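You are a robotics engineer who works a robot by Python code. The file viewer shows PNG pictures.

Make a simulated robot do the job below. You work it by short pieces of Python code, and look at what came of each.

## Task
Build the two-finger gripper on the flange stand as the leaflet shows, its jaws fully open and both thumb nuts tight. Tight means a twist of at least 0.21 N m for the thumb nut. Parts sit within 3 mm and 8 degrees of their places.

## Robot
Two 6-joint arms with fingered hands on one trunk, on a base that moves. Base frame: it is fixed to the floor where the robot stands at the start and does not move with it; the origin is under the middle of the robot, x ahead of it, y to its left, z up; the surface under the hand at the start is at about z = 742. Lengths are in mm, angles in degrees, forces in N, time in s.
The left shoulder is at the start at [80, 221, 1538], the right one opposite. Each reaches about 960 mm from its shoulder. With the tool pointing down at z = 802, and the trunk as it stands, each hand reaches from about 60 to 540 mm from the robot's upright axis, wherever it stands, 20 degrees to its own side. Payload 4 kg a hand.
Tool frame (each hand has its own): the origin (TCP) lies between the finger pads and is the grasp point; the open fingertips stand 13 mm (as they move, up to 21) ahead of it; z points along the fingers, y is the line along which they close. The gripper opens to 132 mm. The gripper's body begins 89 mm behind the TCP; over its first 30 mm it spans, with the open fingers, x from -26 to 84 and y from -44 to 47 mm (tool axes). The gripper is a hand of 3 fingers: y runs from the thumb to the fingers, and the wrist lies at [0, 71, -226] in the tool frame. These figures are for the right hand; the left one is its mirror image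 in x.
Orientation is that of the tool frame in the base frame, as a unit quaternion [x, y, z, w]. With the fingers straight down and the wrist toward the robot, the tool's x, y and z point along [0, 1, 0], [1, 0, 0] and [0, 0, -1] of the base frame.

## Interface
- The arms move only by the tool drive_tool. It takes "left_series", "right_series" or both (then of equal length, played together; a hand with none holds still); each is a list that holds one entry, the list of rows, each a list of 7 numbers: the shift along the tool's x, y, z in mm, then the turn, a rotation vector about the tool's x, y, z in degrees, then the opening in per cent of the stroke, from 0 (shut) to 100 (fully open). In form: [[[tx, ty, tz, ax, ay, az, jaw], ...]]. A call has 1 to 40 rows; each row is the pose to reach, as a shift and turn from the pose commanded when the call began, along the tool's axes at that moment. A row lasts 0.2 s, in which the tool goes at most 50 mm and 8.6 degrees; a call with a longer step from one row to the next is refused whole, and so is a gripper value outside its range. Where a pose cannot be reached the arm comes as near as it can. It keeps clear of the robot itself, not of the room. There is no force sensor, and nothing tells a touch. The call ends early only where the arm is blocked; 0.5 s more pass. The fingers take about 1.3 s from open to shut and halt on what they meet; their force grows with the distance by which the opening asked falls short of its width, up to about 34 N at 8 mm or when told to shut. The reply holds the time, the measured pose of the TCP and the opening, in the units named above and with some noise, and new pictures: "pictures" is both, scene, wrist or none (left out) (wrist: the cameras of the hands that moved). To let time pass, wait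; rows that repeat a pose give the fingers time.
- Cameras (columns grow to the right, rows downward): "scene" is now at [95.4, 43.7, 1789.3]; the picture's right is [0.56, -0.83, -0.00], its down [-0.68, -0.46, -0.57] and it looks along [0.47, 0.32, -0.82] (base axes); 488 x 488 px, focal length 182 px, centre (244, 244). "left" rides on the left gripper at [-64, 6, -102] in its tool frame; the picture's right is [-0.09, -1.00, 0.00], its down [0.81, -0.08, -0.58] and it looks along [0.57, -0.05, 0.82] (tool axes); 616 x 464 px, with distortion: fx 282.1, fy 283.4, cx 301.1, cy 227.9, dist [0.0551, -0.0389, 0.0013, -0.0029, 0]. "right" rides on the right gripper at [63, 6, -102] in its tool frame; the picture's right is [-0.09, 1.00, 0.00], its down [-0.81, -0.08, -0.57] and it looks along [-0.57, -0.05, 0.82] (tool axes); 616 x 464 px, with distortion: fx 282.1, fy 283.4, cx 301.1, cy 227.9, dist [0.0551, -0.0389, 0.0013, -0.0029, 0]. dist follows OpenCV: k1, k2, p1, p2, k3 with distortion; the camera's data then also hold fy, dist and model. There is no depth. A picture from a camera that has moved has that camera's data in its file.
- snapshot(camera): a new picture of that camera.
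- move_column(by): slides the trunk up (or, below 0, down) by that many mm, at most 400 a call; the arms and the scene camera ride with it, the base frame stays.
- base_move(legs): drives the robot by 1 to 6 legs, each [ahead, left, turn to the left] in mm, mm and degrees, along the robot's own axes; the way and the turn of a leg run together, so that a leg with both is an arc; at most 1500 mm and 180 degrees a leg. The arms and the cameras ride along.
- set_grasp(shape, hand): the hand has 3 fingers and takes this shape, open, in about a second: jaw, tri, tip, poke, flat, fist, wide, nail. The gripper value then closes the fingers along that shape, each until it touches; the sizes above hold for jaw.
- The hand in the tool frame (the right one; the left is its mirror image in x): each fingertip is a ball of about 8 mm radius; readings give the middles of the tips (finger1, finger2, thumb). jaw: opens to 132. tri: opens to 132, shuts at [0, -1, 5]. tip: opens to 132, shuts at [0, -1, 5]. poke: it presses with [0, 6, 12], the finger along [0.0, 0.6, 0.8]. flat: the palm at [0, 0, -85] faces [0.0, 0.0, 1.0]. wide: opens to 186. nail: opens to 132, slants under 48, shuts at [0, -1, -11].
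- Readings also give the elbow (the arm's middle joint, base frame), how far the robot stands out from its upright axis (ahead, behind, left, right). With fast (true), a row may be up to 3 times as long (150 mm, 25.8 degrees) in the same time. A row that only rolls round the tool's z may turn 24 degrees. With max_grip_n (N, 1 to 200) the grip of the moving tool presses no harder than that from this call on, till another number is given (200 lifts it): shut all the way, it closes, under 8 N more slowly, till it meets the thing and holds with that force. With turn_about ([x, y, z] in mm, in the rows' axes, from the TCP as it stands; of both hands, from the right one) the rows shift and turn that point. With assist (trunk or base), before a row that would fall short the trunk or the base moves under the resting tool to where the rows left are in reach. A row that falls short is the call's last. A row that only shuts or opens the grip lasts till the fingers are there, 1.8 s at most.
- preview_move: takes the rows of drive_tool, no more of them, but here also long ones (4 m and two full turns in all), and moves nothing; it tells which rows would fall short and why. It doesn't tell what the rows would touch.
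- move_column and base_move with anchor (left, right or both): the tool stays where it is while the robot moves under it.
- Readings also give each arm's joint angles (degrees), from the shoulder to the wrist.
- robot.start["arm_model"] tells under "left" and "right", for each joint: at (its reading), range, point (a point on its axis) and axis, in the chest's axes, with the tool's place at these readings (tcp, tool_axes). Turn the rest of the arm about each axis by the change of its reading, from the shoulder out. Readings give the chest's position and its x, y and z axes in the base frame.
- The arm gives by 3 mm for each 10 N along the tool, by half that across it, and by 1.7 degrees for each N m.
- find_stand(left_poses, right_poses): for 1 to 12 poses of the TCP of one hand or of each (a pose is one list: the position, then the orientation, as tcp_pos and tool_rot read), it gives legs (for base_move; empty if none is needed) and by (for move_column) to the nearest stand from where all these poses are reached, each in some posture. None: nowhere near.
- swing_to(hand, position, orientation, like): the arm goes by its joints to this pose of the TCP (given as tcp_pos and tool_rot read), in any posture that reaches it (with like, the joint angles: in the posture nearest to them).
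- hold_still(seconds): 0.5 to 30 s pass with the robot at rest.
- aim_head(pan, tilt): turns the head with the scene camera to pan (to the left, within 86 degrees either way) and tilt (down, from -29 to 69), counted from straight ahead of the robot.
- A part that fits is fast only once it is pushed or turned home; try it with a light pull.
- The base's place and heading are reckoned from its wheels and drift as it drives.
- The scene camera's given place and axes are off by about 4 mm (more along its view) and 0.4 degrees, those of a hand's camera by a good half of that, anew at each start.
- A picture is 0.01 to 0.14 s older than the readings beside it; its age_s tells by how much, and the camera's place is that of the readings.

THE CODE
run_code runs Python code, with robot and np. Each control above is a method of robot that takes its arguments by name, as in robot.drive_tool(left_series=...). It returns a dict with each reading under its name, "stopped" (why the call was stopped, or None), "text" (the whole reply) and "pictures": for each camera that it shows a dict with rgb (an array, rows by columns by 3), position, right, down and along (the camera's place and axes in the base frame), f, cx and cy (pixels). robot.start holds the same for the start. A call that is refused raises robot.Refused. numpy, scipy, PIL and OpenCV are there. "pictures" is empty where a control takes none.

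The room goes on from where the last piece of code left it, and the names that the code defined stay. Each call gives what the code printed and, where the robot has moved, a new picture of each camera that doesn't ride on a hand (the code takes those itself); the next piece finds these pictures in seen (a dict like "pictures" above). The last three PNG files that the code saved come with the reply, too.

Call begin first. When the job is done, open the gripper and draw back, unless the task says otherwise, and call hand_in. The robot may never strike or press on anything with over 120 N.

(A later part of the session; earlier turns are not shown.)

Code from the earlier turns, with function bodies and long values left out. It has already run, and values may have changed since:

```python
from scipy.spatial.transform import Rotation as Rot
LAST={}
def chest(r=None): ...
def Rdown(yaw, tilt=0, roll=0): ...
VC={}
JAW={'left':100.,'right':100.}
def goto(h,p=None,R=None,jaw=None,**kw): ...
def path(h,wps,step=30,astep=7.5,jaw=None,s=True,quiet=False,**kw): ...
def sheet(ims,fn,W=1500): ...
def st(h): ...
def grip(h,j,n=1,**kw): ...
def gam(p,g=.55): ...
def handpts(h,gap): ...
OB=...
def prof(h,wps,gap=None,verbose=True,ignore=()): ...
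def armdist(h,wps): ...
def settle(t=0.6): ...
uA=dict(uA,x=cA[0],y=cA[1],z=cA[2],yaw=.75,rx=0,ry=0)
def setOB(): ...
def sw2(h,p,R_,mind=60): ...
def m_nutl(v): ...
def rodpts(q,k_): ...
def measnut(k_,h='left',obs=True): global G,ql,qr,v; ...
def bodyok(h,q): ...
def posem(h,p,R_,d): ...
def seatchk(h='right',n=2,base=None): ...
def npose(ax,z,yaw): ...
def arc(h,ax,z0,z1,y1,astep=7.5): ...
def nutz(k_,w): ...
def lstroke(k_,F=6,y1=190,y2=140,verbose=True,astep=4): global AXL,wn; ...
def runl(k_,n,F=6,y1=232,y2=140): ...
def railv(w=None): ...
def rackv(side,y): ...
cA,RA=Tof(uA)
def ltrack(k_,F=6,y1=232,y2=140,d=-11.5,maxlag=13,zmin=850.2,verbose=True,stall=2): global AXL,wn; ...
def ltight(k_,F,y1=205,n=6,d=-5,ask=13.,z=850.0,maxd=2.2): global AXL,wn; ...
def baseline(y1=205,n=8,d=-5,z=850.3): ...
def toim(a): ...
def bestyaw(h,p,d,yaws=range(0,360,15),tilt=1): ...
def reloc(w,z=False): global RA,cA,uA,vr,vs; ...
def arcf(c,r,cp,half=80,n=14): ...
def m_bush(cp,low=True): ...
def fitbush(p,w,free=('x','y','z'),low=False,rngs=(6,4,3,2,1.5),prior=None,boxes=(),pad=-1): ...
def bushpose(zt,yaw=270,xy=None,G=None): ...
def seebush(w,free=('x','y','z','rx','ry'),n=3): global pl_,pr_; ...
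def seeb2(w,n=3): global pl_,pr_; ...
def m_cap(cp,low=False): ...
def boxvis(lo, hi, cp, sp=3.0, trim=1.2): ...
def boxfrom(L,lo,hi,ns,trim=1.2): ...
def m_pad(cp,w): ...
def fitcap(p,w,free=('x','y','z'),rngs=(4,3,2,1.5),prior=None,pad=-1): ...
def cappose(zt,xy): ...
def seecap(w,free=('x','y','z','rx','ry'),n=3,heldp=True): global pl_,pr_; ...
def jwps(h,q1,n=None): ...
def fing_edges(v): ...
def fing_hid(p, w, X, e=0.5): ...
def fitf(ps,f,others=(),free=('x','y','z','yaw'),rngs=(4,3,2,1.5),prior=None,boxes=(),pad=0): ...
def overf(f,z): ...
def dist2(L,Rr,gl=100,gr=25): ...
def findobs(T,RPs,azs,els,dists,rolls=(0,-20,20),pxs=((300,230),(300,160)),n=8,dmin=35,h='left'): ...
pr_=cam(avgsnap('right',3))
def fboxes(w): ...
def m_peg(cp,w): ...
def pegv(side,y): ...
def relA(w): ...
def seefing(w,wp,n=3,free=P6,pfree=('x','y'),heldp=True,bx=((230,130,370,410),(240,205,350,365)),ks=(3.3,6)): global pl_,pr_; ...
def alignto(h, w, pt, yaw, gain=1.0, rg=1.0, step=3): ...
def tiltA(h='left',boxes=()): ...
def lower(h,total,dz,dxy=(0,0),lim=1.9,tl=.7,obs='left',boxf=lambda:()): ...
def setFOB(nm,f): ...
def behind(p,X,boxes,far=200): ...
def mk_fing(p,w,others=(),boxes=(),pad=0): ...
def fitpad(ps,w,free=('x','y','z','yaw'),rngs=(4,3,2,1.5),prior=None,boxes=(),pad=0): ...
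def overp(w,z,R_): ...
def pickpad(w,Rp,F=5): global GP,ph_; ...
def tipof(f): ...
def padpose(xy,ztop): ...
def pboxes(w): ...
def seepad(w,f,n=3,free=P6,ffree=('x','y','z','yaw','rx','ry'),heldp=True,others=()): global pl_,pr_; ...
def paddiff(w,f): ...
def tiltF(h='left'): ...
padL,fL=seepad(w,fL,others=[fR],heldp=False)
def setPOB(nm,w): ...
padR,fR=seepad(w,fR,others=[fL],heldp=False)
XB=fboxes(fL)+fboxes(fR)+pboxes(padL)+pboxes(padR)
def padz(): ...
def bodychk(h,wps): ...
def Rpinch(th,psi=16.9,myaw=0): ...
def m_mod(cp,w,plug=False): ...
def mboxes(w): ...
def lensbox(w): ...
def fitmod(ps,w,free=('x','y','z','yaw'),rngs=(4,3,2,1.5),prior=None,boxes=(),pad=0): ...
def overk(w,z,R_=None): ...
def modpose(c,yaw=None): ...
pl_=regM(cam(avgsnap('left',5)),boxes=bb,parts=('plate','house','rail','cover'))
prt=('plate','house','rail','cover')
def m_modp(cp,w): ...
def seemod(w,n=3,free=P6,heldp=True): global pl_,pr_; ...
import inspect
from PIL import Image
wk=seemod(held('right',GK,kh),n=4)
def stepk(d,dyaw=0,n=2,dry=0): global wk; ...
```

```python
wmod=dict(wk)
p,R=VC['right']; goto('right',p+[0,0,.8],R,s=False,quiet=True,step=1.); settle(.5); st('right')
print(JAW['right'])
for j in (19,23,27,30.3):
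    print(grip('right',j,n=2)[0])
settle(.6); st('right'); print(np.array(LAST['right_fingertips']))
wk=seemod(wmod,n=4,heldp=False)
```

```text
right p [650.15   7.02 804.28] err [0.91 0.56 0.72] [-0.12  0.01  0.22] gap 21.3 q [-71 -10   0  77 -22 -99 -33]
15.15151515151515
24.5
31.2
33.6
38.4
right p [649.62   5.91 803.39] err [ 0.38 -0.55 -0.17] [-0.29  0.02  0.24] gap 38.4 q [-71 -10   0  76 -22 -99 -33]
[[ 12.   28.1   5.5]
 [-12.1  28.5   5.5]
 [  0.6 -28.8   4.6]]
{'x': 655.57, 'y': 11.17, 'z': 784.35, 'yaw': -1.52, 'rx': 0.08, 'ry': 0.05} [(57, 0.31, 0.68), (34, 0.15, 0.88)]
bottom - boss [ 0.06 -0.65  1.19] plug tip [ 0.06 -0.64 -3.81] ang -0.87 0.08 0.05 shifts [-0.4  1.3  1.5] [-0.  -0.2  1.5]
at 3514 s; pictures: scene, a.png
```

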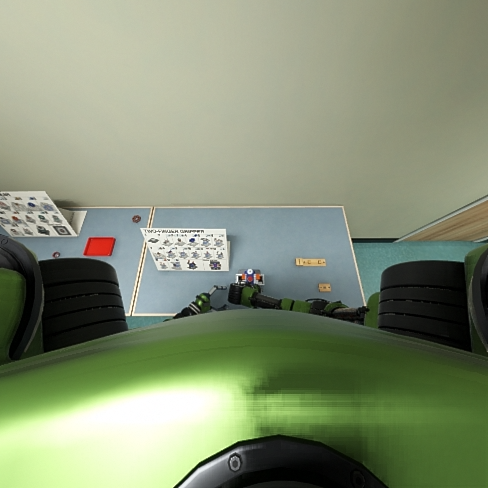

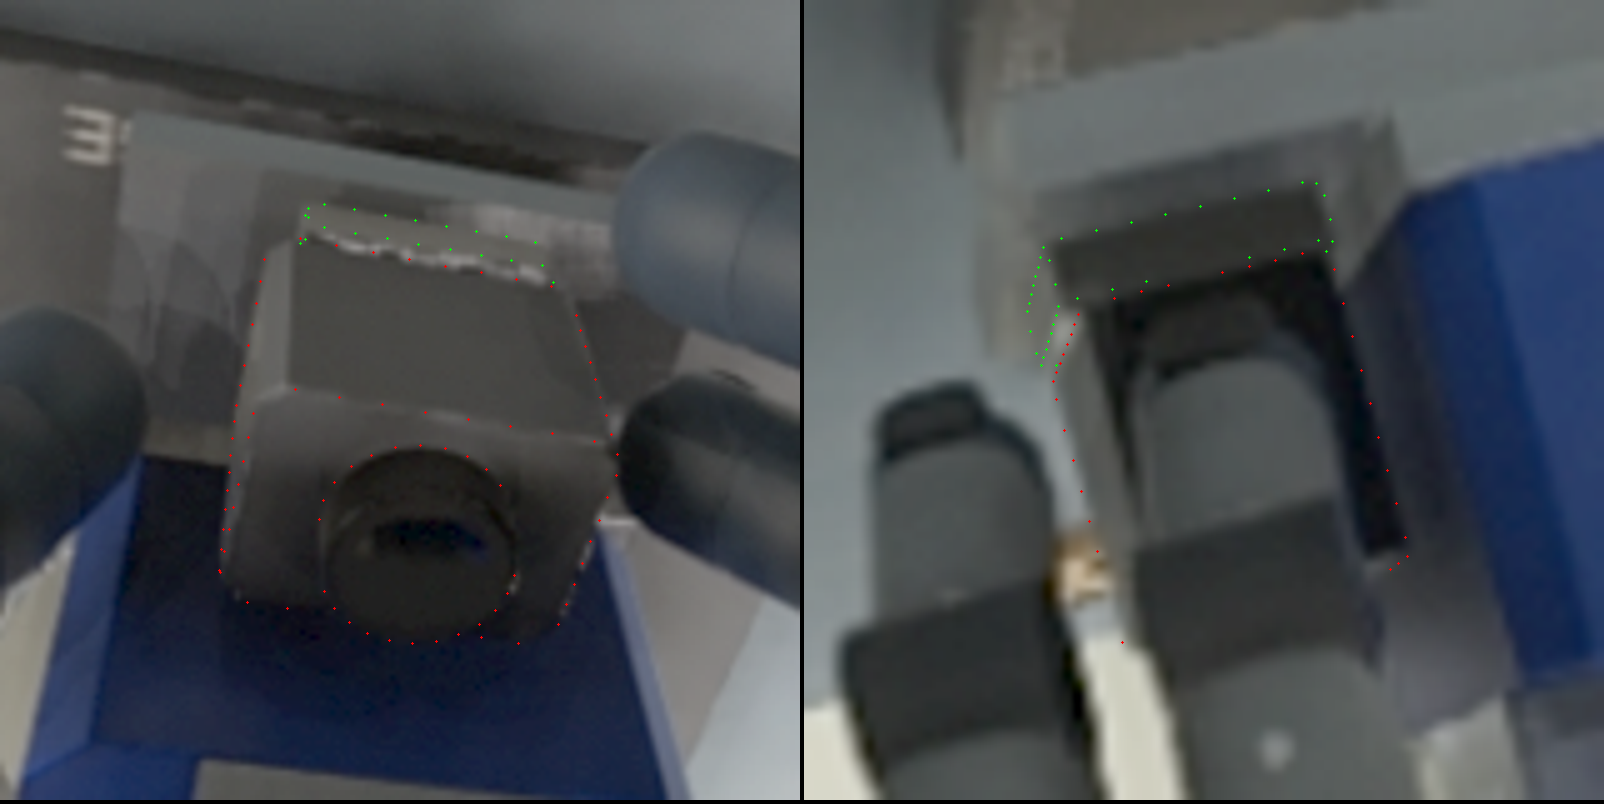

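```python
wmod=dict(wk)
p,R=VC['right']
goto('right',p+[-1.5,3.5,1],R,s=False,quiet=True,step=2.); settle(.5)
w=[(p+[-8,3.5,12],R,None),(p+[-30,3.5,40],R,None),(p+[-45,3.5,70],R,None)]
print(prof('right',w)); print(armdist('right',w))
path('right',w,step=6)
print(OB.keys() if isinstance(OB,dict) else OB)
wk=seemod(wmod,n=4,heldp=False)
```

```text
margin 2.0 leaflet 162 obst 10 j6 101 q [ -80.  -15.    0.   93.  -18. -113.  -28.]
8.179977294112632
61.974591172746926
right p [604.03   9.95 873.8 ] err [-0.21 -0.01  0.24] [ 0.31 -0.05 -0.3 ] gap 38.4 q [ -80  -15    0   94  -17 -113  -27]
dict_keys(['stand', 'holder', 'table', 'flange', 'plate', 'housing', 'rail', 'cover', 'pegR', 'pegL', 'rod1', 'rod2', 'bushA', 'capA', 'fL', 'fLb', 'fR', 'fRb', 'padL', 'padR', 'camh'])
{'x': 655.61, 'y': 11.26, 'z': 784.05, 'yaw': -1.34, 'rx': 0.54, 'ry': 0.78} [(88, 0.26, 0.84), (79, 0.31, 0.7)]
bottom - boss [ 0.1  -0.55  0.89] plug tip [ 0.03 -0.5  -4.11] ang -0.68 0.54 0.78 shifts [ 0.4  0.3 -0. ] [-0.4  0.1  1.1]
at 3519 s; pictures: scene, a.png
```

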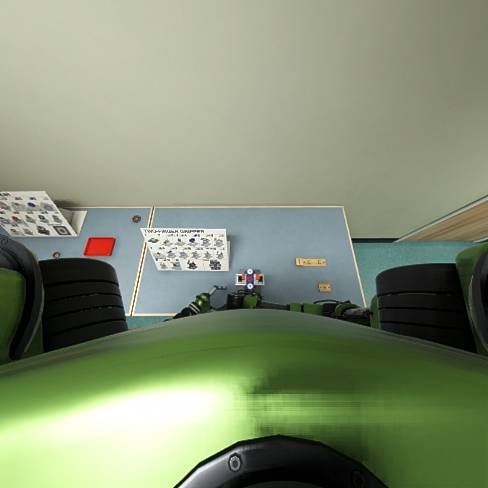

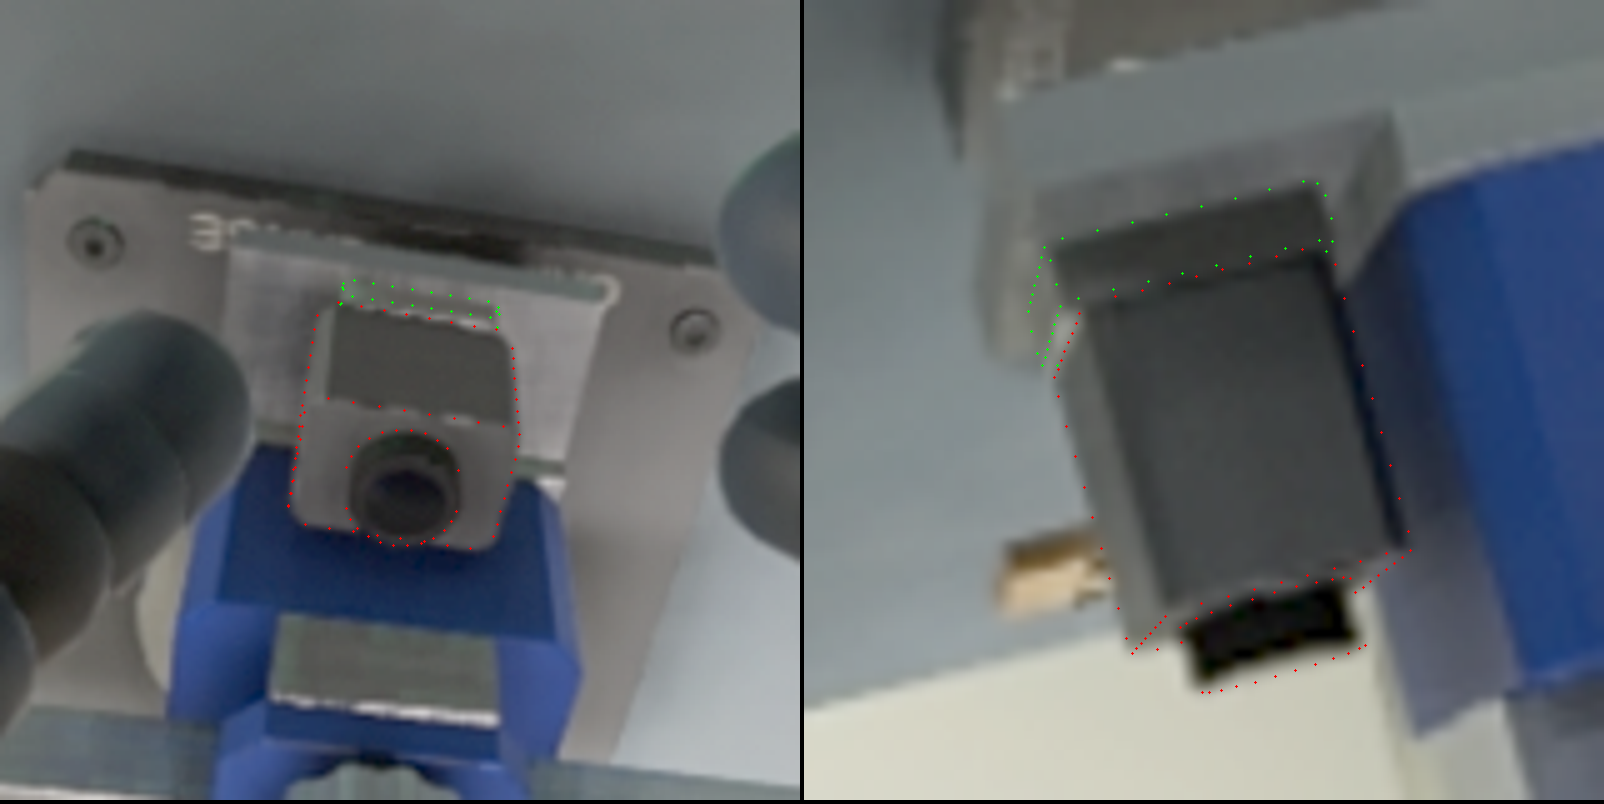

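```python
wmod=dict(wk)
for k in OB: print(k,OB[k] if not isinstance(OB[k],tuple) else [np.round(x,1).tolist() if not np.isscalar(x) else round(x,1) for x in OB[k]])
print(fL);print(fR);print(padL);print(padR)
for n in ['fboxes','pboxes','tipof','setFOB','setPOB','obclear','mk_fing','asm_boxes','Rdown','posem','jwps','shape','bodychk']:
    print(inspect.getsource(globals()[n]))
print(XB)
sheet([Image.fromarray(gam(pr_,.7)['rgb']).resize((924,696)).rotate(180),Image.fromarray(gam(pl_,.7)['rgb']).resize((924,696)).rotate(180)],'a.png',1900)
```

```text
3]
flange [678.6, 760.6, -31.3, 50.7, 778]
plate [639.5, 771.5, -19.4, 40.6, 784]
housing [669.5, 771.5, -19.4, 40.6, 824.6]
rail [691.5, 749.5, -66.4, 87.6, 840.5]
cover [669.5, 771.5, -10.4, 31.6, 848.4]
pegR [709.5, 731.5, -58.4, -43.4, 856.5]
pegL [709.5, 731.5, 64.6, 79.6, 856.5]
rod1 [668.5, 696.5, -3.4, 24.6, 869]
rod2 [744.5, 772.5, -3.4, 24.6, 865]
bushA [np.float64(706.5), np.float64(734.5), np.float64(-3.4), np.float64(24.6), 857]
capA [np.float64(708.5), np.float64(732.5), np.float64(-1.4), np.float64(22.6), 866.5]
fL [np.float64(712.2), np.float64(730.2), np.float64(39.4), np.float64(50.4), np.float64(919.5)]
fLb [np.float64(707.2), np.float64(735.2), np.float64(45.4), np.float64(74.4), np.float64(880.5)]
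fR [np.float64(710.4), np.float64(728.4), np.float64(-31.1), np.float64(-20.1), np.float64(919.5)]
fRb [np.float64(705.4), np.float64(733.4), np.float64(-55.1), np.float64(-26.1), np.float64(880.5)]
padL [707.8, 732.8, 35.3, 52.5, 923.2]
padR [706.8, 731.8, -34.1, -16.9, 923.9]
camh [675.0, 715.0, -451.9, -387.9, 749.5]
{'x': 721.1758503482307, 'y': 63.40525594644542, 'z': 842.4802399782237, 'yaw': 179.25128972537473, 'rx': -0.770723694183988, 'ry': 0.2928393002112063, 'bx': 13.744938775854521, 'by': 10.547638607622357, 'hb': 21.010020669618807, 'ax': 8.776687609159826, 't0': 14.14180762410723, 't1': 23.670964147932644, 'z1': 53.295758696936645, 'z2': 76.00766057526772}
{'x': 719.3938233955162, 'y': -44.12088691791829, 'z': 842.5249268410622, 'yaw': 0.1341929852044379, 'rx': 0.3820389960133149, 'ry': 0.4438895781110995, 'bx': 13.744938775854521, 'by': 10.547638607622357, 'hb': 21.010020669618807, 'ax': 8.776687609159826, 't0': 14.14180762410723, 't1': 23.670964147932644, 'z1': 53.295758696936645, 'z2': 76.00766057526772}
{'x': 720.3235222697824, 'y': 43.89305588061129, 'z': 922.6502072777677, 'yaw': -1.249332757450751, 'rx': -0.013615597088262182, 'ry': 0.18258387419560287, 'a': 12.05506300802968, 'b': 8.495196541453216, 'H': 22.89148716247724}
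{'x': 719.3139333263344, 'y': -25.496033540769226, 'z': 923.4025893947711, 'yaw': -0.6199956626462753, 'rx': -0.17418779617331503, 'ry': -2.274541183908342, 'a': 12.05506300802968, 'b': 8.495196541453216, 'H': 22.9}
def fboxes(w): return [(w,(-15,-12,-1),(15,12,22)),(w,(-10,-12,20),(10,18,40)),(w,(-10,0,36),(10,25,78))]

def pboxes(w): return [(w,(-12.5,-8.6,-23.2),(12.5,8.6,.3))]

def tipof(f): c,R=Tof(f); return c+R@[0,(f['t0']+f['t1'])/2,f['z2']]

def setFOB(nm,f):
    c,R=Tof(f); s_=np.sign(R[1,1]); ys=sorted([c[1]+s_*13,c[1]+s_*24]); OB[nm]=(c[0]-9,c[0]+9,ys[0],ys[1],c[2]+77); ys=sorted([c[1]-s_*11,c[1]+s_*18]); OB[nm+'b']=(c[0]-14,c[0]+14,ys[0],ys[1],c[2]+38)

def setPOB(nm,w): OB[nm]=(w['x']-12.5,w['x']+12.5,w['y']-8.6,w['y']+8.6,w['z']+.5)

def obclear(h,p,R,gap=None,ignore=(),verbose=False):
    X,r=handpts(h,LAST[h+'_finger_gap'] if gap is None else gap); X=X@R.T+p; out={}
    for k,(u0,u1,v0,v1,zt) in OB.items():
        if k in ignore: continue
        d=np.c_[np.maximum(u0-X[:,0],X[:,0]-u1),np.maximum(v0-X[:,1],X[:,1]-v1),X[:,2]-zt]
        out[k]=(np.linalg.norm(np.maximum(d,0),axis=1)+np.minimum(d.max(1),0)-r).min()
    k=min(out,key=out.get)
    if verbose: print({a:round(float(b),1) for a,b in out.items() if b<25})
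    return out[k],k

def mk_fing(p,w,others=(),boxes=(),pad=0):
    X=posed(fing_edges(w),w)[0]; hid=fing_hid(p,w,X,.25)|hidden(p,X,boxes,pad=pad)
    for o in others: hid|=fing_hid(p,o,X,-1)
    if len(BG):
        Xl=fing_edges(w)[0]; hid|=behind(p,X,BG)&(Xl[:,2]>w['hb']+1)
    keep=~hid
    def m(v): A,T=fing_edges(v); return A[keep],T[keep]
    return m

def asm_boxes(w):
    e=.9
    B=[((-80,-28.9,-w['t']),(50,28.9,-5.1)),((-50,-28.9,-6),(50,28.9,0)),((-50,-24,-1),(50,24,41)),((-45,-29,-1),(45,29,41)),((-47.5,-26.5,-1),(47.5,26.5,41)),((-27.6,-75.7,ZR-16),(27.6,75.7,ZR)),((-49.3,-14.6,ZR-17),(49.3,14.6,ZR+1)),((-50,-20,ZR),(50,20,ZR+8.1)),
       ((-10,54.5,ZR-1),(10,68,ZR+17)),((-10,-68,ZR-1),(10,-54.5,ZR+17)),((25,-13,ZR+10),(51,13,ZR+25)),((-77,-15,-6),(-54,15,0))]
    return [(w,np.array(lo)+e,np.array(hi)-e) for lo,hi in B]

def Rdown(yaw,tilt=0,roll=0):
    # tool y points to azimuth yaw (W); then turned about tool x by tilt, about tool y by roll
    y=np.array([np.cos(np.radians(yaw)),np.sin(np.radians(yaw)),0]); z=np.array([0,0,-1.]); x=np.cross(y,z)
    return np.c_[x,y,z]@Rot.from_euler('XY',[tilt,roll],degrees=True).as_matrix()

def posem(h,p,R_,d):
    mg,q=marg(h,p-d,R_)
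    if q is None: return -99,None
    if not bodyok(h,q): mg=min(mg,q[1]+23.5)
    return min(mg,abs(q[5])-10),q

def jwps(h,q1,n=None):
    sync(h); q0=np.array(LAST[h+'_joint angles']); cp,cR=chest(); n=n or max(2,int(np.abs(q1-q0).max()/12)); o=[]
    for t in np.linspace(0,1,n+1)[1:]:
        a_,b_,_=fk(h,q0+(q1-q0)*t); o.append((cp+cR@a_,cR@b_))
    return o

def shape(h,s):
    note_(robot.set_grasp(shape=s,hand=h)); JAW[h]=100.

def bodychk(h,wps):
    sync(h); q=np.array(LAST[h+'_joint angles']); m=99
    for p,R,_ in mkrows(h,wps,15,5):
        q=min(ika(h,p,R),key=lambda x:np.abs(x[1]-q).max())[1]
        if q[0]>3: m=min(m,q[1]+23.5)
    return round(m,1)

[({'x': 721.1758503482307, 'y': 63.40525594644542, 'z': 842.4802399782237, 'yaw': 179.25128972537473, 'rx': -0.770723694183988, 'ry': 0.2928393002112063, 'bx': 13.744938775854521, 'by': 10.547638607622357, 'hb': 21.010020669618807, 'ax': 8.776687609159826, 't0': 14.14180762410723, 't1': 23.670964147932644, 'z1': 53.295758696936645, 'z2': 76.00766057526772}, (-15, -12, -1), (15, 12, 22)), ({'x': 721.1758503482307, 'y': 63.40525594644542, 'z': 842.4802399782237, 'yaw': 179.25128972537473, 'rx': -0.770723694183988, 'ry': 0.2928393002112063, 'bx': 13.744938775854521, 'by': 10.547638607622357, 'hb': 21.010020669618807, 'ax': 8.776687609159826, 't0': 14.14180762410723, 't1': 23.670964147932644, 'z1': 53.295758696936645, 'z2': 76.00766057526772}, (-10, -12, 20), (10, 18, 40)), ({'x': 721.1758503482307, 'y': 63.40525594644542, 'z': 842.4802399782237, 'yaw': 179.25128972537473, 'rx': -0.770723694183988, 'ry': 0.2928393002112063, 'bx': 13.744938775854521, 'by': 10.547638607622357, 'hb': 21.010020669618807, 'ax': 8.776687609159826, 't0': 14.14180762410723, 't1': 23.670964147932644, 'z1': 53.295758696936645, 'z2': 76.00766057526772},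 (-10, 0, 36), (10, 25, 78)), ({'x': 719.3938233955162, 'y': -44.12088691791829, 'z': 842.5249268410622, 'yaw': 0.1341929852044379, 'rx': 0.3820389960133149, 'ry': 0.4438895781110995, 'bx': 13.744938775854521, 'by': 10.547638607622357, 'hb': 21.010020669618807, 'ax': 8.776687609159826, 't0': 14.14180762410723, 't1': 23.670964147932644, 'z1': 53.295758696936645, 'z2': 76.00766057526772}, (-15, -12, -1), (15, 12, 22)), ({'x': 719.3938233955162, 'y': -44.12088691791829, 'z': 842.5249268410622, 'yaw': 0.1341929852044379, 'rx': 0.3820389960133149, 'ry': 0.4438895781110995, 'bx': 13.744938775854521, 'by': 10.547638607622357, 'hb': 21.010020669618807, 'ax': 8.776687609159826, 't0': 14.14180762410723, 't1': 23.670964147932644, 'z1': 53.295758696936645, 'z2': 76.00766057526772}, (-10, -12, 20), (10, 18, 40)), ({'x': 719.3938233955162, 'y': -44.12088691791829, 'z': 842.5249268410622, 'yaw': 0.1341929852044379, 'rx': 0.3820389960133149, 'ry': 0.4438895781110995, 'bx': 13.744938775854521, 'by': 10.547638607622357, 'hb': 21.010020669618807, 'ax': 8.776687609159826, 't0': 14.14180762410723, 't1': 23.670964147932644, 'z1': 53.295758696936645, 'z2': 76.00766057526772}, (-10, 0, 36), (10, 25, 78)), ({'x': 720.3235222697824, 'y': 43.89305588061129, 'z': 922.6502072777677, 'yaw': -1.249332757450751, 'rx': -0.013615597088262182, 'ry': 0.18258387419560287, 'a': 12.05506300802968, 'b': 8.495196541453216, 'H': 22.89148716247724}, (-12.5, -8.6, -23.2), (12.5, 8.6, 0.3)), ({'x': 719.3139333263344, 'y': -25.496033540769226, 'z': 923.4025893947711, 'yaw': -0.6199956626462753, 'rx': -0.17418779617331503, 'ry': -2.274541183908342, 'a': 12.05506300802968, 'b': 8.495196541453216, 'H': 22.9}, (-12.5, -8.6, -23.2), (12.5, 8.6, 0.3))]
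at 3519 s; pictures: a.png
```

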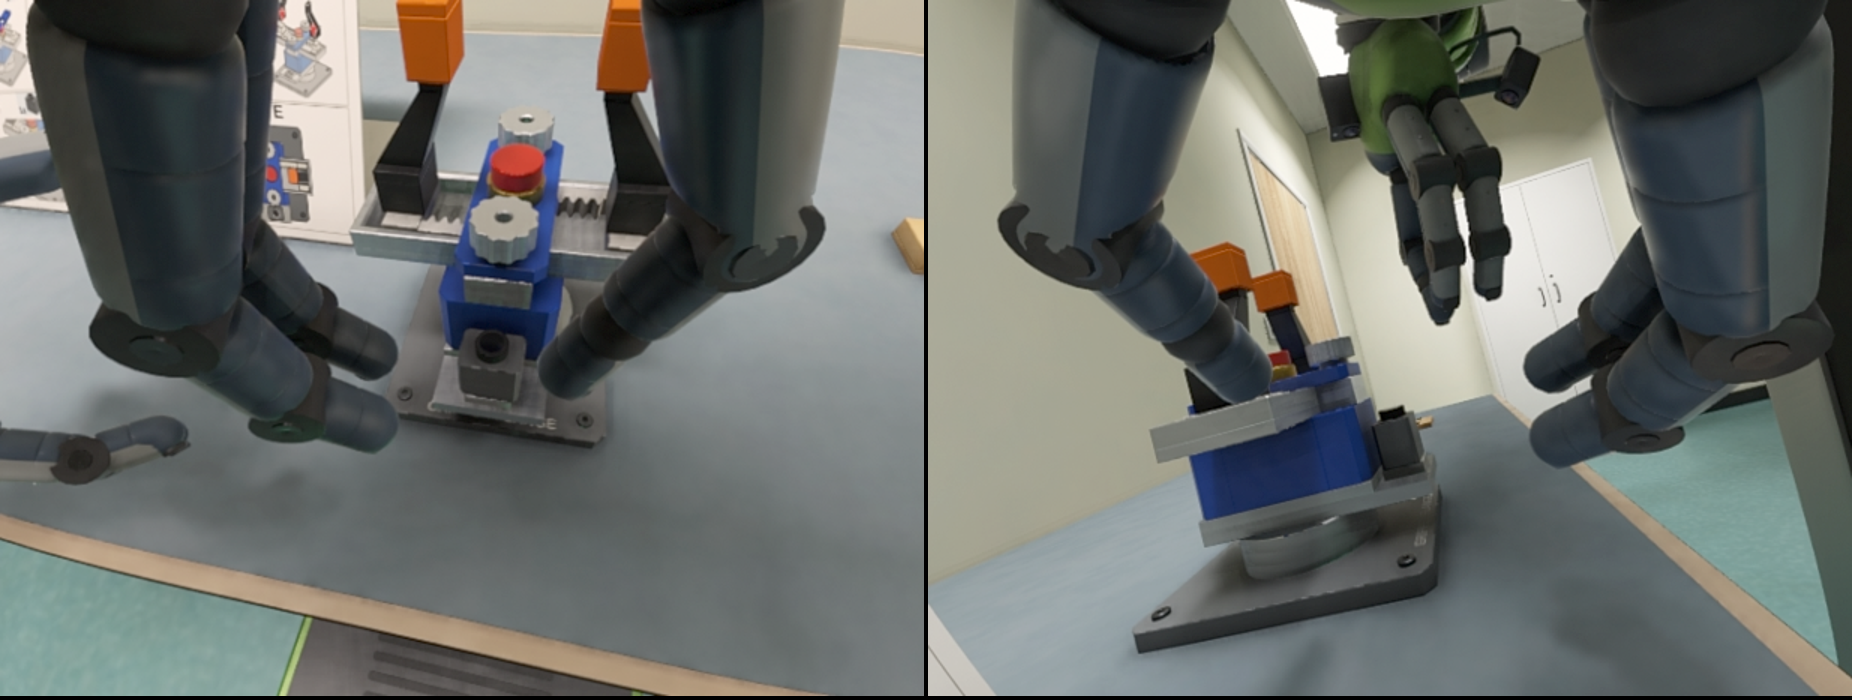

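```python
print(prt)
print(chest()); print(LAST['right_elbow'] if 'right_elbow' in LAST else list(LAST.keys()))
X,r=handpts('right',50); print(len(X))
```

```text
('plate', 'house', 'rail', 'cover')
(array([ 460.73,   28.77, 1577.9 ]), array([[ 1., -0.,  0.],
       [ 0.,  1.,  0.],
       [-0., -0.,  1.]]))
[586.4, 25.1, 1205.3]
64
at 3519 s; pictures: none, as the robot has not moved
```

```python
def sdbox(X,lo,hi):
    d=np.maximum(np.array(lo)-X,X-np.array(hi)); return np.linalg.norm(np.maximum(d,0),axis=1)+np.minimum(d.max(1),0)
def sdcyl(X,c,r,z0,z1):
    d=np.c_[np.linalg.norm(X[:,:2]-c,axis=1)-r,np.maximum(z0-X[:,2],X[:,2]-z1)]; return np.linalg.norm(np.maximum(d,0),axis=1)+np.minimum(d.max(1),0)
def asmd(Xw,yl,yr):
    X=(Xw-np.r_[cA[:2],0])@RA; o={}
    o['rail']=sdbox(X,(-28,-76,824),(28,76,840.5)); o['cover']=sdbox(X,(-50,-20.5,824),(50,20.5,848.4)); o['house']=sdbox(X,(-50,-29,770),(50,29,825))
    o['mod']=sdbox(X,(-81,-29,770),(-50,29,817)); o['nutN']=sdcyl(X,[-38,0],13.5,848,864.5); o['nutF']=sdcyl(X,[38,0],13.5,848,864.5); o['cap']=sdcyl(X,[0,0],13,848,866.5); o['table']=X[:,2]-742
    for nm,y,s in (('L',yl,-1),('R',yr,1)):
        Y=np.c_[X[:,0],(X[:,1]-y)*s,X[:,2]-842.5]
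        o['blk'+nm]=sdbox(Y,(-13.8,-10.6,0),(13.8,10.6,21))
        o['sh'+nm]=np.min([sdbox(Y,(-8.8,-10.6+t*24.7,20+t*32),(8.8,10.6+t*13.1,22+t*32)) for t in np.linspace(0,1,17)],0)
        o['pad'+nm]=np.minimum(sdbox(Y,(-8.8,14,53),(8.8,23.7,76)),sdbox(Y,(-12.2,10.4,57),(12.2,27.6,81)))
    return o
def handd(h,p,R,gap,yl,yr):
    X,r=handpts(h,gap); X=X@R.T+p; return {k:round(float((v-r).min()),1) for k,v in asmd(X,yl,yr).items()}
def Rlean(yaw,lean,az=0):
    a=np.radians(az); return Rot.from_rotvec(np.radians(lean)*np.array([np.sin(a),-np.cos(a),0])).as_matrix()@Rdown(yaw)
print(Rlean(90,40)[:,2])
ch0=chest()
for h in ('right','left'):
  for yaw in (90,270):
    for lean in (20,30,40,50,60,70):
        R=Rlean(yaw+uA['yaw'],lean); row=[]
        for dz in (-100,0,100):
          for du in (0,-100,-200):
            mg,q=posem(h,np.array([712,10,862.]),R,np.array([du,0,dz])); row.append(round(mg))
        mg,q=posem(h,np.array([712,10,862.]),R,np.zeros(3))
        print(h,yaw,lean,row,None if q is None else q.round())
```

```text
[ 0.64  0.   -0.77]
right 90 20 [-7, 2, 10, 7, 15, 24, 25, 33, -99] [ -70.  -10.    0.   84.  -28. -108.  -12.]
right 90 30 [-7, 4, 14, 7, 17, 27, 25, 35, -99] [ -77.  -10.    0.   82.  -32. -108.   -1.]
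right 90 40 [-7, 6, 17, 7, 18, 29, 23, 29, -99] [ -84.  -10.    0.   77.  -35. -108.   11.]
right 90 50 [-8, 7, 20, -35, 18, 30, -99, -99, -99] [ 90. -59.   0.  69. 133. -53.  71.]
right 90 60 [-46, 6, 21, -29, 17, 30, -99, -99, -99] [ 86. -52.   0.  59. 137. -62.  74.]
right 90 70 [-41, 5, 21, -20, 17, 26, -99, -99, -99] [ 82. -44.   0.  43. 140. -75.  76.]
right 270 20 [29, 36, 47, 18, 30, 37, 3, 17, 23] [-54. -28.   0.  97.  20. -28. 124.]
right 270 30 [21, 30, 39, 8, 16, 25, -5, 5, 14] [-66. -29.   0.  95. -17. -18. 159.]
right 270 40 [-46, 16, 26, 13, 1, 13, 12, 0, 9] [ -78.  -29.    0.   90.  -65.  -23. -153.]
right 270 50 [14, 5, 12, 17, -5, 2, 17, -3, 10] [ -90.  -26.    0.   83.  -84.  -36. -134.]
right 270 60 [8, 5, -2, -24, 11, 5, 22, 4, -99] [ 81. -48.   0.  74.  50. -84. -48.]
right 270 70 [-34, 15, -3, -18, 25, -12, -99, -99, -99] [ 74. -42.   0.  62.  61. -84. -58.]
left 90 20 [32, 38, 49, 18, 28, 35, 2, 14, 20] [-60. -24.   0.  95.  13. -28. 132.]
left 90 30 [18, 30, 37, 9, 15, 23, -2, 1, 10] [-70. -25.   0.  93. -20. -21. 163.]
left 90 40 [-5, 18, 25, 13, 2, 10, 12, -11, 6] [ -80.  -24.    0.   88.  -60.  -25. -159.]
left 90 50 [8, 9, 11, 18, -1, -2, 18, 7, -2] [ -89.  -22.    0.   81.  -81.  -35. -139.]
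left 90 60 [10, 4, -3, -26, 12, -10, -99, -99, -99] [ 83. -50.   0.  72.  48. -81. -52.]
left 90 70 [-36, 17, -2, -20, 26, -8, -99, -99, -99] [ 77. -43.   0.  59.  58. -83. -63.]
left 270 20 [-8, 0, 9, 6, 14, 23, 25, 33, -99] [ -73.   -5.    0.   80.  -28. -109.  -12.]
left 270 30 [-8, 3, 13, 7, 16, 26, 26, 28, -99] [ -79.   -5.    0.   77.  -32. -108.   -1.]
left 270 40 [-8, 5, 16, 6, 17, 28, 22, -99, -99] [ -85.   -4.    0.   72.  -36. -109.   10.]
left 270 50 [-8, 5, 18, -35, 17, 29, -99, -99, -99] [ 90. -59.   0.  64. 135. -57.  65.]
left 270 60 [-47, 5, 19, -28, 17, 29, -99, -99, -99] [ 86. -52.   0.  52. 138. -68.  69.]
left 270 70 [-41, 4, 18, -17, 18, -99, -99, -99, -99] [ 83. -41.   0.  31. 140. -82.  70.]
at 3519 s; pictures: none, as the robot has not moved
```

```python
def Wp(x,y,z): return np.r_[cA[:2],0]+RA@np.array([x,y,z],float)
def pushpose(h,R,gap,x,z,yblk,side):
    # thumb ball at x,z ; slide in y until the hand touches the block
    tb=np.array([0,-gap/2-8.5,4.5]); y=yblk-side*(10.6+8.5)
    for it in range(4):
        p=Wp(x,y,z)-R@tb; d=handd(h,p,R,gap,yblk if side>0 else 99,yblk if side<0 else -99)['blkL' if side>0 else 'blkR']; y+=side*d
    return Wp(x,y,z)-R@tb
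res=[]
for yaw in (70,80,90,100,110):
  for lean in (25,35,45):
    for az in (0,-15,-30,-45):
      R=Rlean(yaw+uA['yaw'],lean,az)
      for gap in (20,35,50):
        for x in (-12,-6):
          for z in (854,858):
            p0=pushpose('right',R,gap,x,z,-54.7,-1); p1=p0+RA@[0,-7,0]; pa=p0+RA@[0,3,0]
            d0=handd('right',pa,R,gap,52.7,-54.7); d1=handd('right',p1,R,gap,59,-61.7); d0.pop('blkR'); d1.pop('blkR')
            m=min(min(d0.values()),min(d1.values()))
            if m>1.5:
                mg,q=posem('right',p0,R,np.array([0,0,60.]))
                if mg>6: res.append((round(m,1),round(mg),yaw,lean,az,gap,x,z,min(d0,key=d0.get),min(d1,key=d1.get),q.round()))
res.sort(key=lambda x:-x[0])
for x in res[:25]: print(x)
```

```text
at 3519 s; pictures: none, as the robot has not moved
```

```python
res=[]
for yaw in (60,75,90,105,120):
  for lean in (35,45,55):
    for az in (0,-15,-30,-45):
      R=Rlean(yaw+uA['yaw'],lean,az)
      for gap in (20,35,50,65):
        for x in (-14,-8):
          for z in (854,860):
            p0=pushpose('right',R,gap,x,z,-54.7,-1); p1=p0+RA@[0,-7,0]; pa=p0+RA@[0,1,0]
            d0=handd('right',pa,R,gap,52.7,-54.7); d1=handd('right',p1,R,gap,59,-61.7); d0.pop('blkR'); d1.pop('blkR')
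            m=min(min(d0.values()),min(d1.values()))
            if m>-3:
                mg,q=posem('right',p0,R,np.array([0,0,60.]))
                res.append((round(m,1),round(mg),yaw,lean,az,gap,x,z,min(d0,key=d0.get),min(d1,key=d1.get),None if q is None else q.round()))
res.sort(key=lambda x:-x[0])
for x in res[:25]: print(x)
R=Rlean(90+uA['yaw'],40); p0=pushpose('right',R,50,-12,860,-54.7,-1); print(p0,handd('right',p0,R,50,52.7,-54.7))
```

```text
(-0.6, 15, 105, 35, 0, 65, -14, 860, 'blkL', 'shR', array([ -87.,   -2.,    0.,   57.,  -37., -100.,    5.]))
(-1.4, 16, 105, 35, 0, 65, -14, 854, 'rail', 'rail', array([-87.,  -1.,   0.,  54., -37., -99.,   6.]))
(-1.7, -21, 105, 45, 0, 65, -14, 860, 'blkL', 'rail', array([ 87., -45.,   0.,  44., 137., -65.,  49.]))
(-2.0, -19, 105, 45, 0, 65, -14, 854, 'rail', 'rail', array([ 87., -43.,   0.,  41., 137., -66.,  47.]))
(-2.2, -25, 120, 35, 0, 65, -14, 860, 'house', 'cover', array([ 88., -48.,   0.,  53., 129., -61.,  38.]))
(-2.8, -23, 120, 35, 0, 65, -14, 854, 'house', 'house', array([ 88., -47.,   0.,  50., 130., -61.,  36.]))
[705.51  11.15 863.69] {'rail': 3.3, 'cover': 5.0, 'house': 19.2, 'mod': 37.4, 'nutN': 15.5, 'nutF': 30.7, 'cap': 12.0, 'table': 101.8, 'blkL': -0.4, 'shL': -9.5, 'padL': 8.9, 'blkR': -0.0, 'shR': 1.4, 'padR': 16.7}
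at 3519 s; pictures: none, as the robot has not moved
```

```python
def sided(d,s): return min(d['blk'+s],d['sh'+s],d['pad'+s])
def centre(h,R,gap,x,z,yl,yr):
    tb=np.array([0,-gap/2-8.5,4.5]); p=Wp(x,0,z)-R@tb; p=p+RA@[0,-(RA.T@(p-np.r_[cA[:2],0]))[1],0]
    for it in range(4):
        d=handd(h,p,R,gap,yl,yr); p=p+RA@[0,(sided(d,'L')-sided(d,'R'))/2,0]
    return p,handd(h,p,R,gap,yl,yr)
def others(d): 
    o={k:v for k,v in d.items() if k[-1] not in 'LR'}; k=min(o,key=o.get); return o[k],k
for yaw in (90,100):
  for lean in (35,45):
    for az in (0,-12):
      R=Rlean(yaw+uA['yaw'],lean,az)
      for x,z in ((-14,864),(-14,869),(-8,867)):
        row=[]
        for gap,yl,yr in ((30,52.7,-54.7),(50,61.3,-61.3)):
            p,d=centre('right',R,gap,x,z,yl,yr); row+=[(p-np.r_[cA[:2],0]).round(1).tolist(),sided(d,'L'),min(('blkL','shL','padL'),key=d.get),min(('blkR','shR','padR'),key=d.get),others(d)]
        print(yaw,lean,az,x,z,row,round(posem('right',p,R,np.array([0,0,60.]))[0]))
```

```text
90 35 0 -14 864 [[-16.8, -13.5, 867.8], -2.4, 'shL', 'blkR', (-4.8, 'nutN'), [-16.8, -12.0, 867.9], -3.9, 'shL', 'blkR', (0.3, 'cover')] 15
90 35 0 -14 869 [[-16.8, -14.4, 872.8], -3.2, 'shL', 'blkR', (-5.3, 'nutN'), [-16.8, -12.9, 872.9], -4.7, 'shL', 'blkR', (2.6, 'nutN')] 14
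90 35 0 -8 867 [[-10.8, -13.2, 870.8], -8.1, 'shL', 'shR', (-1.3, 'cap'), [-10.8, -11.3, 870.9], -8.7, 'shL', 'shR', (2.9, 'cap')] 15
90 35 -12 -14 864 [[-15.9, -14.0, 865.0], -3.8, 'shL', 'blkR', (-9.9, 'cap'), [-15.5, -11.8, 863.9], -4.8, 'shL', 'blkR', (-7.6, 'cover')] 11
90 35 -12 -14 869 [[-15.9, -14.9, 870.0], -4.5, 'shL', 'blkR', (-5.0, 'cap'), [-15.5, -13.4, 868.9], -5.2, 'shL', 'blkR', (-2.6, 'cover')] 10
90 35 -12 -8 867 [[-9.9, -13.4, 868.0], -7.6, 'shL', 'shR', (-6.9, 'cap'), [-9.5, -11.9, 866.9], -8.2, 'shL', 'shR', (-4.6, 'cover')] 11
90 45 0 -14 864 [[-17.4, -12.5, 867.4], -1.6, 'shL', 'blkR', (-3.1, 'nutN'), [-17.4, -10.8, 867.5], -2.9, 'shL', 'blkR', (-1.0, 'cover')] -27
90 45 0 -14 869 [[-17.4, -12.9, 872.4], -2.6, 'shL', 'shR', (-3.4, 'nutN'), [-17.4, -10.6, 872.5], -3.7, 'shL', 'shR', (3.9, 'cover')] -28
90 45 0 -8 867 [[-11.4, -12.1, 870.4], -5.1, 'shL', 'shR', (-1.9, 'cap'), [-11.4, -11.1, 870.5], -6.4, 'shL', 'shR', (1.9, 'cover')] 15
90 45 -12 -14 864 [[-15.9, -12.6, 863.9], -2.4, 'shL', 'blkR', (-9.5, 'cap'), [-15.3, -10.5, 862.5], -3.7, 'shL', 'blkR', (-8.4, 'cover')] -23
90 45 -12 -14 869 [[-15.9, -12.8, 868.9], -3.0, 'shL', 'shR', (-4.5, 'cap'), [-15.4, -11.4, 867.5], -4.0, 'shL', 'shR', (-5.8, 'cover')] -24
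90 45 -12 -8 867 [[-9.9, -13.6, 866.9], -6.2, 'shL', 'shR', (-6.5, 'cap'), [-9.4, -11.6, 865.5], -6.5, 'shL', 'shR', (-7.8, 'cover')] -24
100 35 0 -14 864 [[-20.0, -5.5, 865.5], 2.0, 'shL', 'shR', (-5.2, 'nutN'), [-21.4, -2.7, 864.6], 3.1, 'blkL', 'shR', (-1.1, 'cover')] 14
100 35 0 -14 869 [[-20.0, -5.3, 870.5], 1.3, 'shL', 'shR', (-5.0, 'nutN'), [-21.4, -1.9, 869.6], 2.4, 'shL', 'shR', (2.1, 'cover')] 13
100 35 0 -8 867 [[-14.0, -5.6, 868.5], -3.8, 'shL', 'shR', (-2.3, 'cover'), [-15.4, -2.4, 867.6], -2.3, 'shL', 'shR', (0.5, 'cover')] 14
100 35 -12 -14 864 [[-19.2, -9.7, 862.8], 0.8, 'blkL', 'shR', (-10.9, 'cover'), [-20.3, -7.9, 860.7], -0.1, 'blkL', 'blkR', (-8.1, 'cover')] -28
100 35 -12 -14 869 [[-19.2, -7.1, 867.8], 0.2, 'shL', 'shR', (-6.8, 'nutN'), [-20.3, -6.7, 865.7], -0.1, 'blkL', 'shR', (-6.9, 'cover')] -29
100 35 -12 -8 867 [[-13.2, -8.0, 865.8], -4.3, 'shL', 'shR', (-7.9, 'cover'), [-14.3, -6.4, 863.7], -3.7, 'blkL', 'shR', (-6.5, 'cover')] 11
100 45 0 -14 864 [[-20.2, -5.4, 864.5], 3.4, 'shL', 'shR', (-7.0, 'cover'), [-21.4, -3.6, 863.3], 3.6, 'blkL', 'shR', (-2.3, 'cover')] -24
100 45 0 -14 869 [[-20.2, -5.5, 869.5], 2.4, 'shL', 'shR', (-3.9, 'nutN'), [-21.4, -2.3, 868.3], 3.2, 'shL', 'shR', (0.1, 'cover')] -26
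100 45 0 -8 867 [[-14.2, -6.0, 867.5], -2.3, 'shL', 'shR', (-4.3, 'cover'), [-15.4, -3.1, 866.3], -1.1, 'shL', 'shR', (-1.4, 'cover')] -25
100 45 -12 -14 864 [[-18.9, -10.2, 861.1], 0.7, 'blkL', 'blkR', (-13.1, 'cover'), [-19.5, -8.2, 858.6], -0.3, 'blkL', 'blkR', (-9.6, 'rail')] -19
100 45 -12 -14 869 [[-18.8, -8.6, 866.1], 0.6, 'blkL', 'shR', (-9.2, 'cover'), [-19.5, -7.3, 863.6], -1.0, 'blkL', 'shR', (-8.2, 'cover')] -21
100 45 -12 -8 867 [[-12.8, -8.6, 864.1], -3.0, 'shL', 'shR', (-10.5, 'cover'), [-13.5, -7.3, 861.6], -3.1, 'blkL', 'shR', (-8.4, 'rail')] -20
at 3519 s; pictures: none, as the robot has not moved
```

```python
import time
def Rtip(yaw,lx,ly): return Rot.from_rotvec(np.radians([ly,-lx,0])).as_matrix()@Rdown(yaw)   # z leans to +u by lx, to +v by ly
def tipball(gap,which): return np.array({'t':[0,-gap/2-8.5,4.5],'f1':[12,gap/2+8,5],'f2':[-12,gap/2+8,5]}[which],float)
def evalpush(h,side,yaw,lx,ly,gap,which,x,z,yl=52.7,yr=-54.7):
    R=Rtip(yaw,lx,ly); y0=yl if side>0 else yr; s='L' if side>0 else 'R'
    X0,r=handpts(h,gap); tb=tipball(gap,which); near=np.linalg.norm(X0-tb,axis=1)<11
    out=[]; ps=[]
    for yb,back,a,b in ((y0,3.5,yl,yr),(side*62.,0,61,-61)):
        p=Wp(x,yb-side*(10.6+8.3+back),z)-R@tb; ps.append(p); D=asmd(X0@R.T+p,yb if side>0 else a,yb if side<0 else b)
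        for k,v in D.items():
            v=v-r
            if k=='blk'+s: v=v[~near]+3
            elif k=='sh'+s: v=v+np.where(near,5,1)
            out.append((v.min(),k))
    return min(out),ps,R
t0=time.time(); RES={}
for side in (-1,1):
  res=[]
  for h in ('right',):
    for yaw in range(0,360,15):
      for lx in (-15,0,15,30):
        for ly in (-15,0,15):
          R=Rtip(yaw,lx,ly); mg,q=posem(h,Wp(0,side*40,858),R,np.array([0,0,0.]))
          if mg<8: continue
          for gap in (45,75):
            for which in ('t','f1','f2'):
              for x in (-11,11):
                (m,k),ps,R=evalpush(h,side,yaw,lx,ly,gap,which,x,854)
                if m>2.5:
                    mg,q=posem(h,ps[0],R,np.zeros(3))
                    if mg>6: res.append((round(m,1),k,round(mg),h,yaw,lx,ly,gap,which,x,q.round()))
  res.sort(key=lambda x:-min(x[0],4.5)*3-min(x[2],20)); RES[side]=res; print(side,len(res),time.time()-t0)
  for x in res[:22]: print(x)
```

```text
-1 53 18.959563493728638
(np.float64(3.9), 'rail', 32, 'right', 210, 15, -15, 45, 't', 11, array([ -75.,  -24.,    0.,   92.,  -54.,  -58., -116.]))
(np.float64(3.8), 'cap', 20, 'right', 240, 30, -15, 45, 't', -11, array([ -87.,  -29.,    0.,   92.,  -61.,  -50., -129.]))
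(np.float64(3.6), 'cap', 25, 'right', 210, 15, -15, 45, 't', -11, array([ -82.,  -25.,    0.,   93.,  -54.,  -63., -112.]))
(np.float64(3.5), 'cover', 25, 'right', 240, 30, 0, 45, 't', -11, array([ -82.,  -34.,    0.,   91.,  -83.,  -36., -104.]))
(np.float64(3.5), 'cover', 21, 'right', 240, 30, 0, 75, 't', -11, array([ -86.,  -36.,    0.,   91.,  -83.,  -39., -101.]))
(np.float64(3.4), 'rail', 34, 'right', 225, 15, -15, 45, 't', 11, array([ -69.,  -27.,    0.,   96.,  -46.,  -46., -138.]))
(np.float64(3.4), 'rail', 28, 'right', 225, 15, -15, 75, 't', -11, array([ -79.,  -29.,    0.,   97.,  -48.,  -52., -128.]))
(np.float64(3.2), 'padR', 28, 'right', 195, 15, -15, 45, 't', 11, array([ -79.,  -21.,    0.,   89.,  -57.,  -70., -100.]))
(np.float64(4.2), 'rail', 17, 'right', 240, 30, -15, 75, 't', -11, array([ -90.,  -30.,    0.,   92.,  -62.,  -52., -126.]))
(np.float64(3.0), 'cover', 26, 'right', 285, -15, 0, 45, 't', 11, array([-15., -10.,   0.,  84.,  44., -89.,  88.]))
(np.float64(3.0), 'rail', 28, 'right', 330, 15, 15, 45, 't', -11, array([-17., -22.,   0.,  95.,  37., -87.,  33.]))
(np.float64(2.9), 'rail', 42, 'right', 195, 0, -15, 45, 't', 11, array([ -65.,  -20.,    0.,   94.,  -40.,  -65., -120.]))
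(np.float64(2.9), 'padR', 21, 'right', 210, 15, -15, 75, 't', -11, array([ -86.,  -26.,    0.,   93.,  -54.,  -65., -109.]))
(np.float64(2.9), 'rail', 46, 'right', 255, -15, 0, 45, 't', 11, array([-18., -18.,   0.,  93.,  40., -69., 115.]))
(np.float64(2.9), 'rail', 44, 'right', 255, -15, 0, 75, 't', 11, array([-15., -19.,   0.,  94.,  40., -71., 113.]))
(np.float64(2.9), 'rail', 36, 'right', 285, 15, 0, 45, 't', -11, array([-28., -30.,   0., 100.,  40., -55.,  79.]))
(np.float64(2.9), 'rail', 36, 'right', 285, 15, 0, 75, 't', -11, array([-23., -30.,   0., 101.,  41., -58.,  74.]))
(np.float64(2.9), 'cover', 20, 'right', 285, 30, 0, 45, 't', -11, array([-43., -35.,   0.,  99.,  35., -30.,  83.]))
(np.float64(2.9), 'cover', 24, 'right', 285, 30, 0, 75, 't', -11, array([-36., -36.,   0., 100.,  40., -34.,  73.]))
(np.float64(2.8), 'cover', 36, 'right', 270, -15, 0, 45, 't', 11, array([-15., -14.,   0.,  89.,  43., -79., 101.]))
(np.float64(2.8), 'cover', 34, 'right', 270, -15, 0, 75, 't', 11, array([-12., -15.,   0.,  89.,  43., -81.,  99.]))
(np.float64(2.8), 'cover', 31, 'right', 270, 15, 0, 45, 't', -11, array([-32., -33.,   0., 100.,  42., -41.,  91.]))
1 22 38.729456663131714
(np.float64(2.8), 'cover', 23, 'right', 120, 15, 15, 75, 't', -11, array([-79., -12.,   0.,  87., -36., -92., -29.]))
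(np.float64(2.8), 'cover', 24, 'right', 135, 15, 15, 75, 't', -11, array([-83., -14.,   0.,  87., -42., -88., -36.]))
(np.float64(2.8), 'cover', 29, 'right', 150, 15, 15, 45, 't', 11, array([-78., -17.,   0.,  88., -51., -76., -49.]))
(np.float64(2.8), 'cover', 20, 'right', 150, 15, 15, 75, 't', -11, array([-87., -17.,   0.,  87., -49., -82., -43.]))
(np.float64(2.8), 'cover', 43, 'right', 165, 0, 15, 45, 't', 11, array([-64., -21.,   0.,  95., -39., -60., -79.]))
(np.float64(2.8), 'cover', 28, 'right', 165, 15, 15, 45, 't', 11, array([-79., -20.,   0.,  88., -58., -68., -55.]))
(np.float64(2.8), 'cover', 34, 'right', 330, 15, 15, 75, 't', -11, array([-29., -18.,   0.,  92.,  40., -81.,  43.]))
(np.float64(2.6), 'rail', 42, 'right', 150, 0, 15, 45, 't', 11, array([-65., -17.,   0.,  93., -36., -71., -70.]))
(np.float64(2.6), 'rail', 41, 'right', 330, 30, 15, 75, 't', -11, array([-37., -25.,   0.,  97.,  35., -62.,  44.]))
(np.float64(2.5), 'rail', 27, 'right', 165, -15, -15, 45, 't', 11, array([ -64.,   -0.,    0.,   77.,  -32.,  -88., -103.]))
(np.float64(2.5), 'rail', 30, 'right', 195, -15, 15, 75, 't', 11, array([ -45.,  -24.,    0.,   98.,   -2.,  -40., -142.]))
(np.float64(2.5), 'rail', 28, 'right', 345, 15, 15, 75, 't', -11, array([-33., -15.,   0.,  91.,  33., -87.,  36.]))
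(np.float64(2.5), 'rail', 19, 'right', 105, 15, 15, 75, 't', -11, array([-74., -10.,   0.,  87., -28., -96., -22.]))
(np.float64(2.6), 'cover', 18, 'right', 90, 30, 15, 75, 't', -11, array([-80.,  -9.,   0.,  84., -29., -97.,   3.]))
(np.float64(2.8), 'cover', 17, 'right', 120, 30, 15, 75, 't', -11, array([-90., -10.,   0.,  78., -44., -97., -11.]))
(np.float64(2.7), 'cover', 17, 'right', 105, 30, 15, 75, 't', -11, array([-85.,  -9.,   0.,  81., -37., -98.,  -4.]))
(np.float64(2.7), 'cap', 15, 'right', 135, 30, 15, 45, 't', -11, array([-92., -12.,   0.,  78., -52., -94., -20.]))
(np.float64(2.8), 'cover', 13, 'right', 135, 30, 15, 75, 't', -11, array([-94., -10.,   0.,  76., -51., -95., -19.]))
(np.float64(2.8), 'cover', 12, 'right', 150, 30, 15, 45, 't', -11, array([-95., -14.,   0.,  77., -60., -91., -28.]))
(np.float64(2.8), 'cover', 9, 'right', 15, 0, 15, 45, 't', -11, array([ -36.,   -4.,    0.,   80.,   25., -106.,   17.]))
(np.float64(2.8), 'cover', 9, 'right', 150, 30, 15, 75, 't', -11, array([-98., -12.,   0.,  74., -58., -92., -26.]))
(np.float64(2.6), 'rail', 7, 'right', 30, 0, 15, 45, 't', -11, array([ -41.,   -3.,    0.,   80.,   17., -108.,    7.]))
at 3519 s; pictures: none, as the robot has not moved
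```

```python
def pathclear(h,wps,R,gap,yl,yr,skip=()):
    X0,r=handpts(h,gap); best={}
    for a,b in zip(wps[:-1],wps[1:]):
        for t in np.linspace(0,1,max(2,int(np.linalg.norm(b-a)/3))):
            D=asmd(X0@R.T+a+(b-a)*t,yl,yr)
            for k,v in D.items():
                v=v-r; i=v.argmin()
                if k not in skip and v[i]<best.get(k,(99,))[0]: best[k]=(round(float(v[i]),1),int(i))
    return dict(sorted(best.items(),key=lambda x:x[1][0])[:5])
def evalpush2(h,side,yaw,lx,ly,gap,x,z,yl=52.7,yr=-54.7):
    R=Rtip(yaw,lx,ly); y0=yl if side>0 else yr; s='L' if side>0 else 'R'
    X0,r=handpts(h,gap); tb=tipball(gap,'t'); dist=np.linalg.norm(X0-tb,axis=1); near=dist<11; pen=np.where(X0[:,2]<-100,5,np.where(dist>11,2,0))
    out=[]; ps=[]
    for yb,back,a,b in ((y0,3,yl,yr),(side*62.,0,61,-61)):
        p=Wp(x,yb-side*(10.6+8.3+back),z)-R@tb; ps.append(p); D=asmd(X0@R.T+p,yb if side>0 else a,yb if side<0 else b)
        for k,v in D.items():
            v=v-r-pen
            if k=='blk'+s: v=v[~near]+6
            elif k=='sh'+s: v=v+np.where(near,5,3)
            out.append((round(float(v.min()),1),k))
    return min(out),ps,R
for side,yaws,lys in ((-1,(180,190,200,210,220),(-5,-10,-15,-20)),(1,(140,150,160,170,180),(5,10,15,20))):
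    res=[]
    for yaw in yaws:
      for lx in (-7,0,7,14):
        for ly in lys:
          for gap in (40,50,60):
            for x in (9,12):
              for z in (856,859):
                (m,k),ps,R=evalpush2('right',side,yaw,lx,ly,gap,x,z)
                if m>1.5:
                    mg,q=posem('right',ps[0],R,np.zeros(3))
                    if mg>10: res.append((m,k,round(mg),yaw,lx,ly,gap,x,z,q.round()))
    res.sort(key=lambda x:-x[0]); RES[side]=res; print(side)
    for x in res[:10]: print(x)
```

```text
-1
(6.1, 'shR', 46, 190, -7, -15, 40, 12, 859, array([ -60.,  -17.,    0.,   94.,  -33.,  -69., -125.]))
(6.1, 'shR', 41, 190, -7, -20, 40, 12, 859, array([ -62.,  -15.,    0.,   91.,  -35.,  -74., -125.]))
(6.1, 'shR', 41, 190, -7, -20, 50, 12, 859, array([ -63.,  -15.,    0.,   92.,  -35.,  -74., -124.]))
(6.1, 'shR', 34, 200, -7, -10, 40, 12, 859, array([ -54.,  -22.,    0.,   99.,  -26.,  -57., -138.]))
(6.1, 'shR', 35, 200, -7, -15, 40, 12, 859, array([ -57.,  -19.,    0.,   96.,  -28.,  -63., -137.]))
(6.1, 'shR', 36, 200, -7, -20, 50, 12, 859, array([ -60.,  -17.,    0.,   94.,  -30.,  -68., -136.]))
(6.1, 'shR', 42, 200, 0, -20, 40, 12, 859, array([ -65.,  -18.,    0.,   93.,  -38.,  -67., -128.]))
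(6.1, 'shR', 18, 210, -7, -10, 40, 12, 859, array([ -50.,  -23.,    0.,  100.,  -17.,  -52., -154.]))
(6.1, 'shR', 20, 210, -7, -15, 40, 12, 859, array([ -53.,  -20.,    0.,   98.,  -21.,  -58., -152.]))
(6.1, 'shR', 21, 210, -7, -15, 50, 12, 859, array([ -54.,  -21.,    0.,   99.,  -21.,  -58., -151.]))
1
(6.1, 'shL', 43, 150, -7, 15, 50, 12, 859, array([-59., -16.,   0.,  95., -28., -72., -80.]))
(6.1, 'shL', 47, 150, -7, 20, 60, 12, 859, array([-58., -19.,   0.,  97., -26., -67., -79.]))
(6.1, 'shL', 43, 150, 0, 15, 40, 12, 859, array([-64., -17.,   0.,  94., -35., -71., -71.]))
(6.1, 'shL', 44, 150, 0, 20, 50, 12, 859, array([-63., -20.,   0.,  96., -34., -66., -69.]))
(6.1, 'shL', 46, 160, -7, 10, 40, 12, 859, array([-60., -16.,   0.,  94., -30., -69., -89.]))
(6.1, 'shL', 48, 160, -7, 15, 40, 12, 859, array([-58., -18.,   0.,  96., -28., -64., -88.]))
(6.1, 'shL', 44, 160, 0, 20, 40, 12, 859, array([-62., -22.,   0.,  96., -37., -58., -76.]))
(6.1, 'shL', 40, 170, -7, 20, 50, 12, 859, array([-55., -23.,   0.,  98., -26., -50., -96.]))
(5.9, 'nutF', 41, 140, -7, 20, 60, 12, 859, array([-57., -16.,   0.,  95., -24., -74., -73.]))
(5.9, 'shL', 48, 160, -7, 15, 50, 12, 859, array([-59., -18.,   0.,  96., -29., -64., -87.]))
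at 3519 s; pictures: none, as the robot has not moved
```

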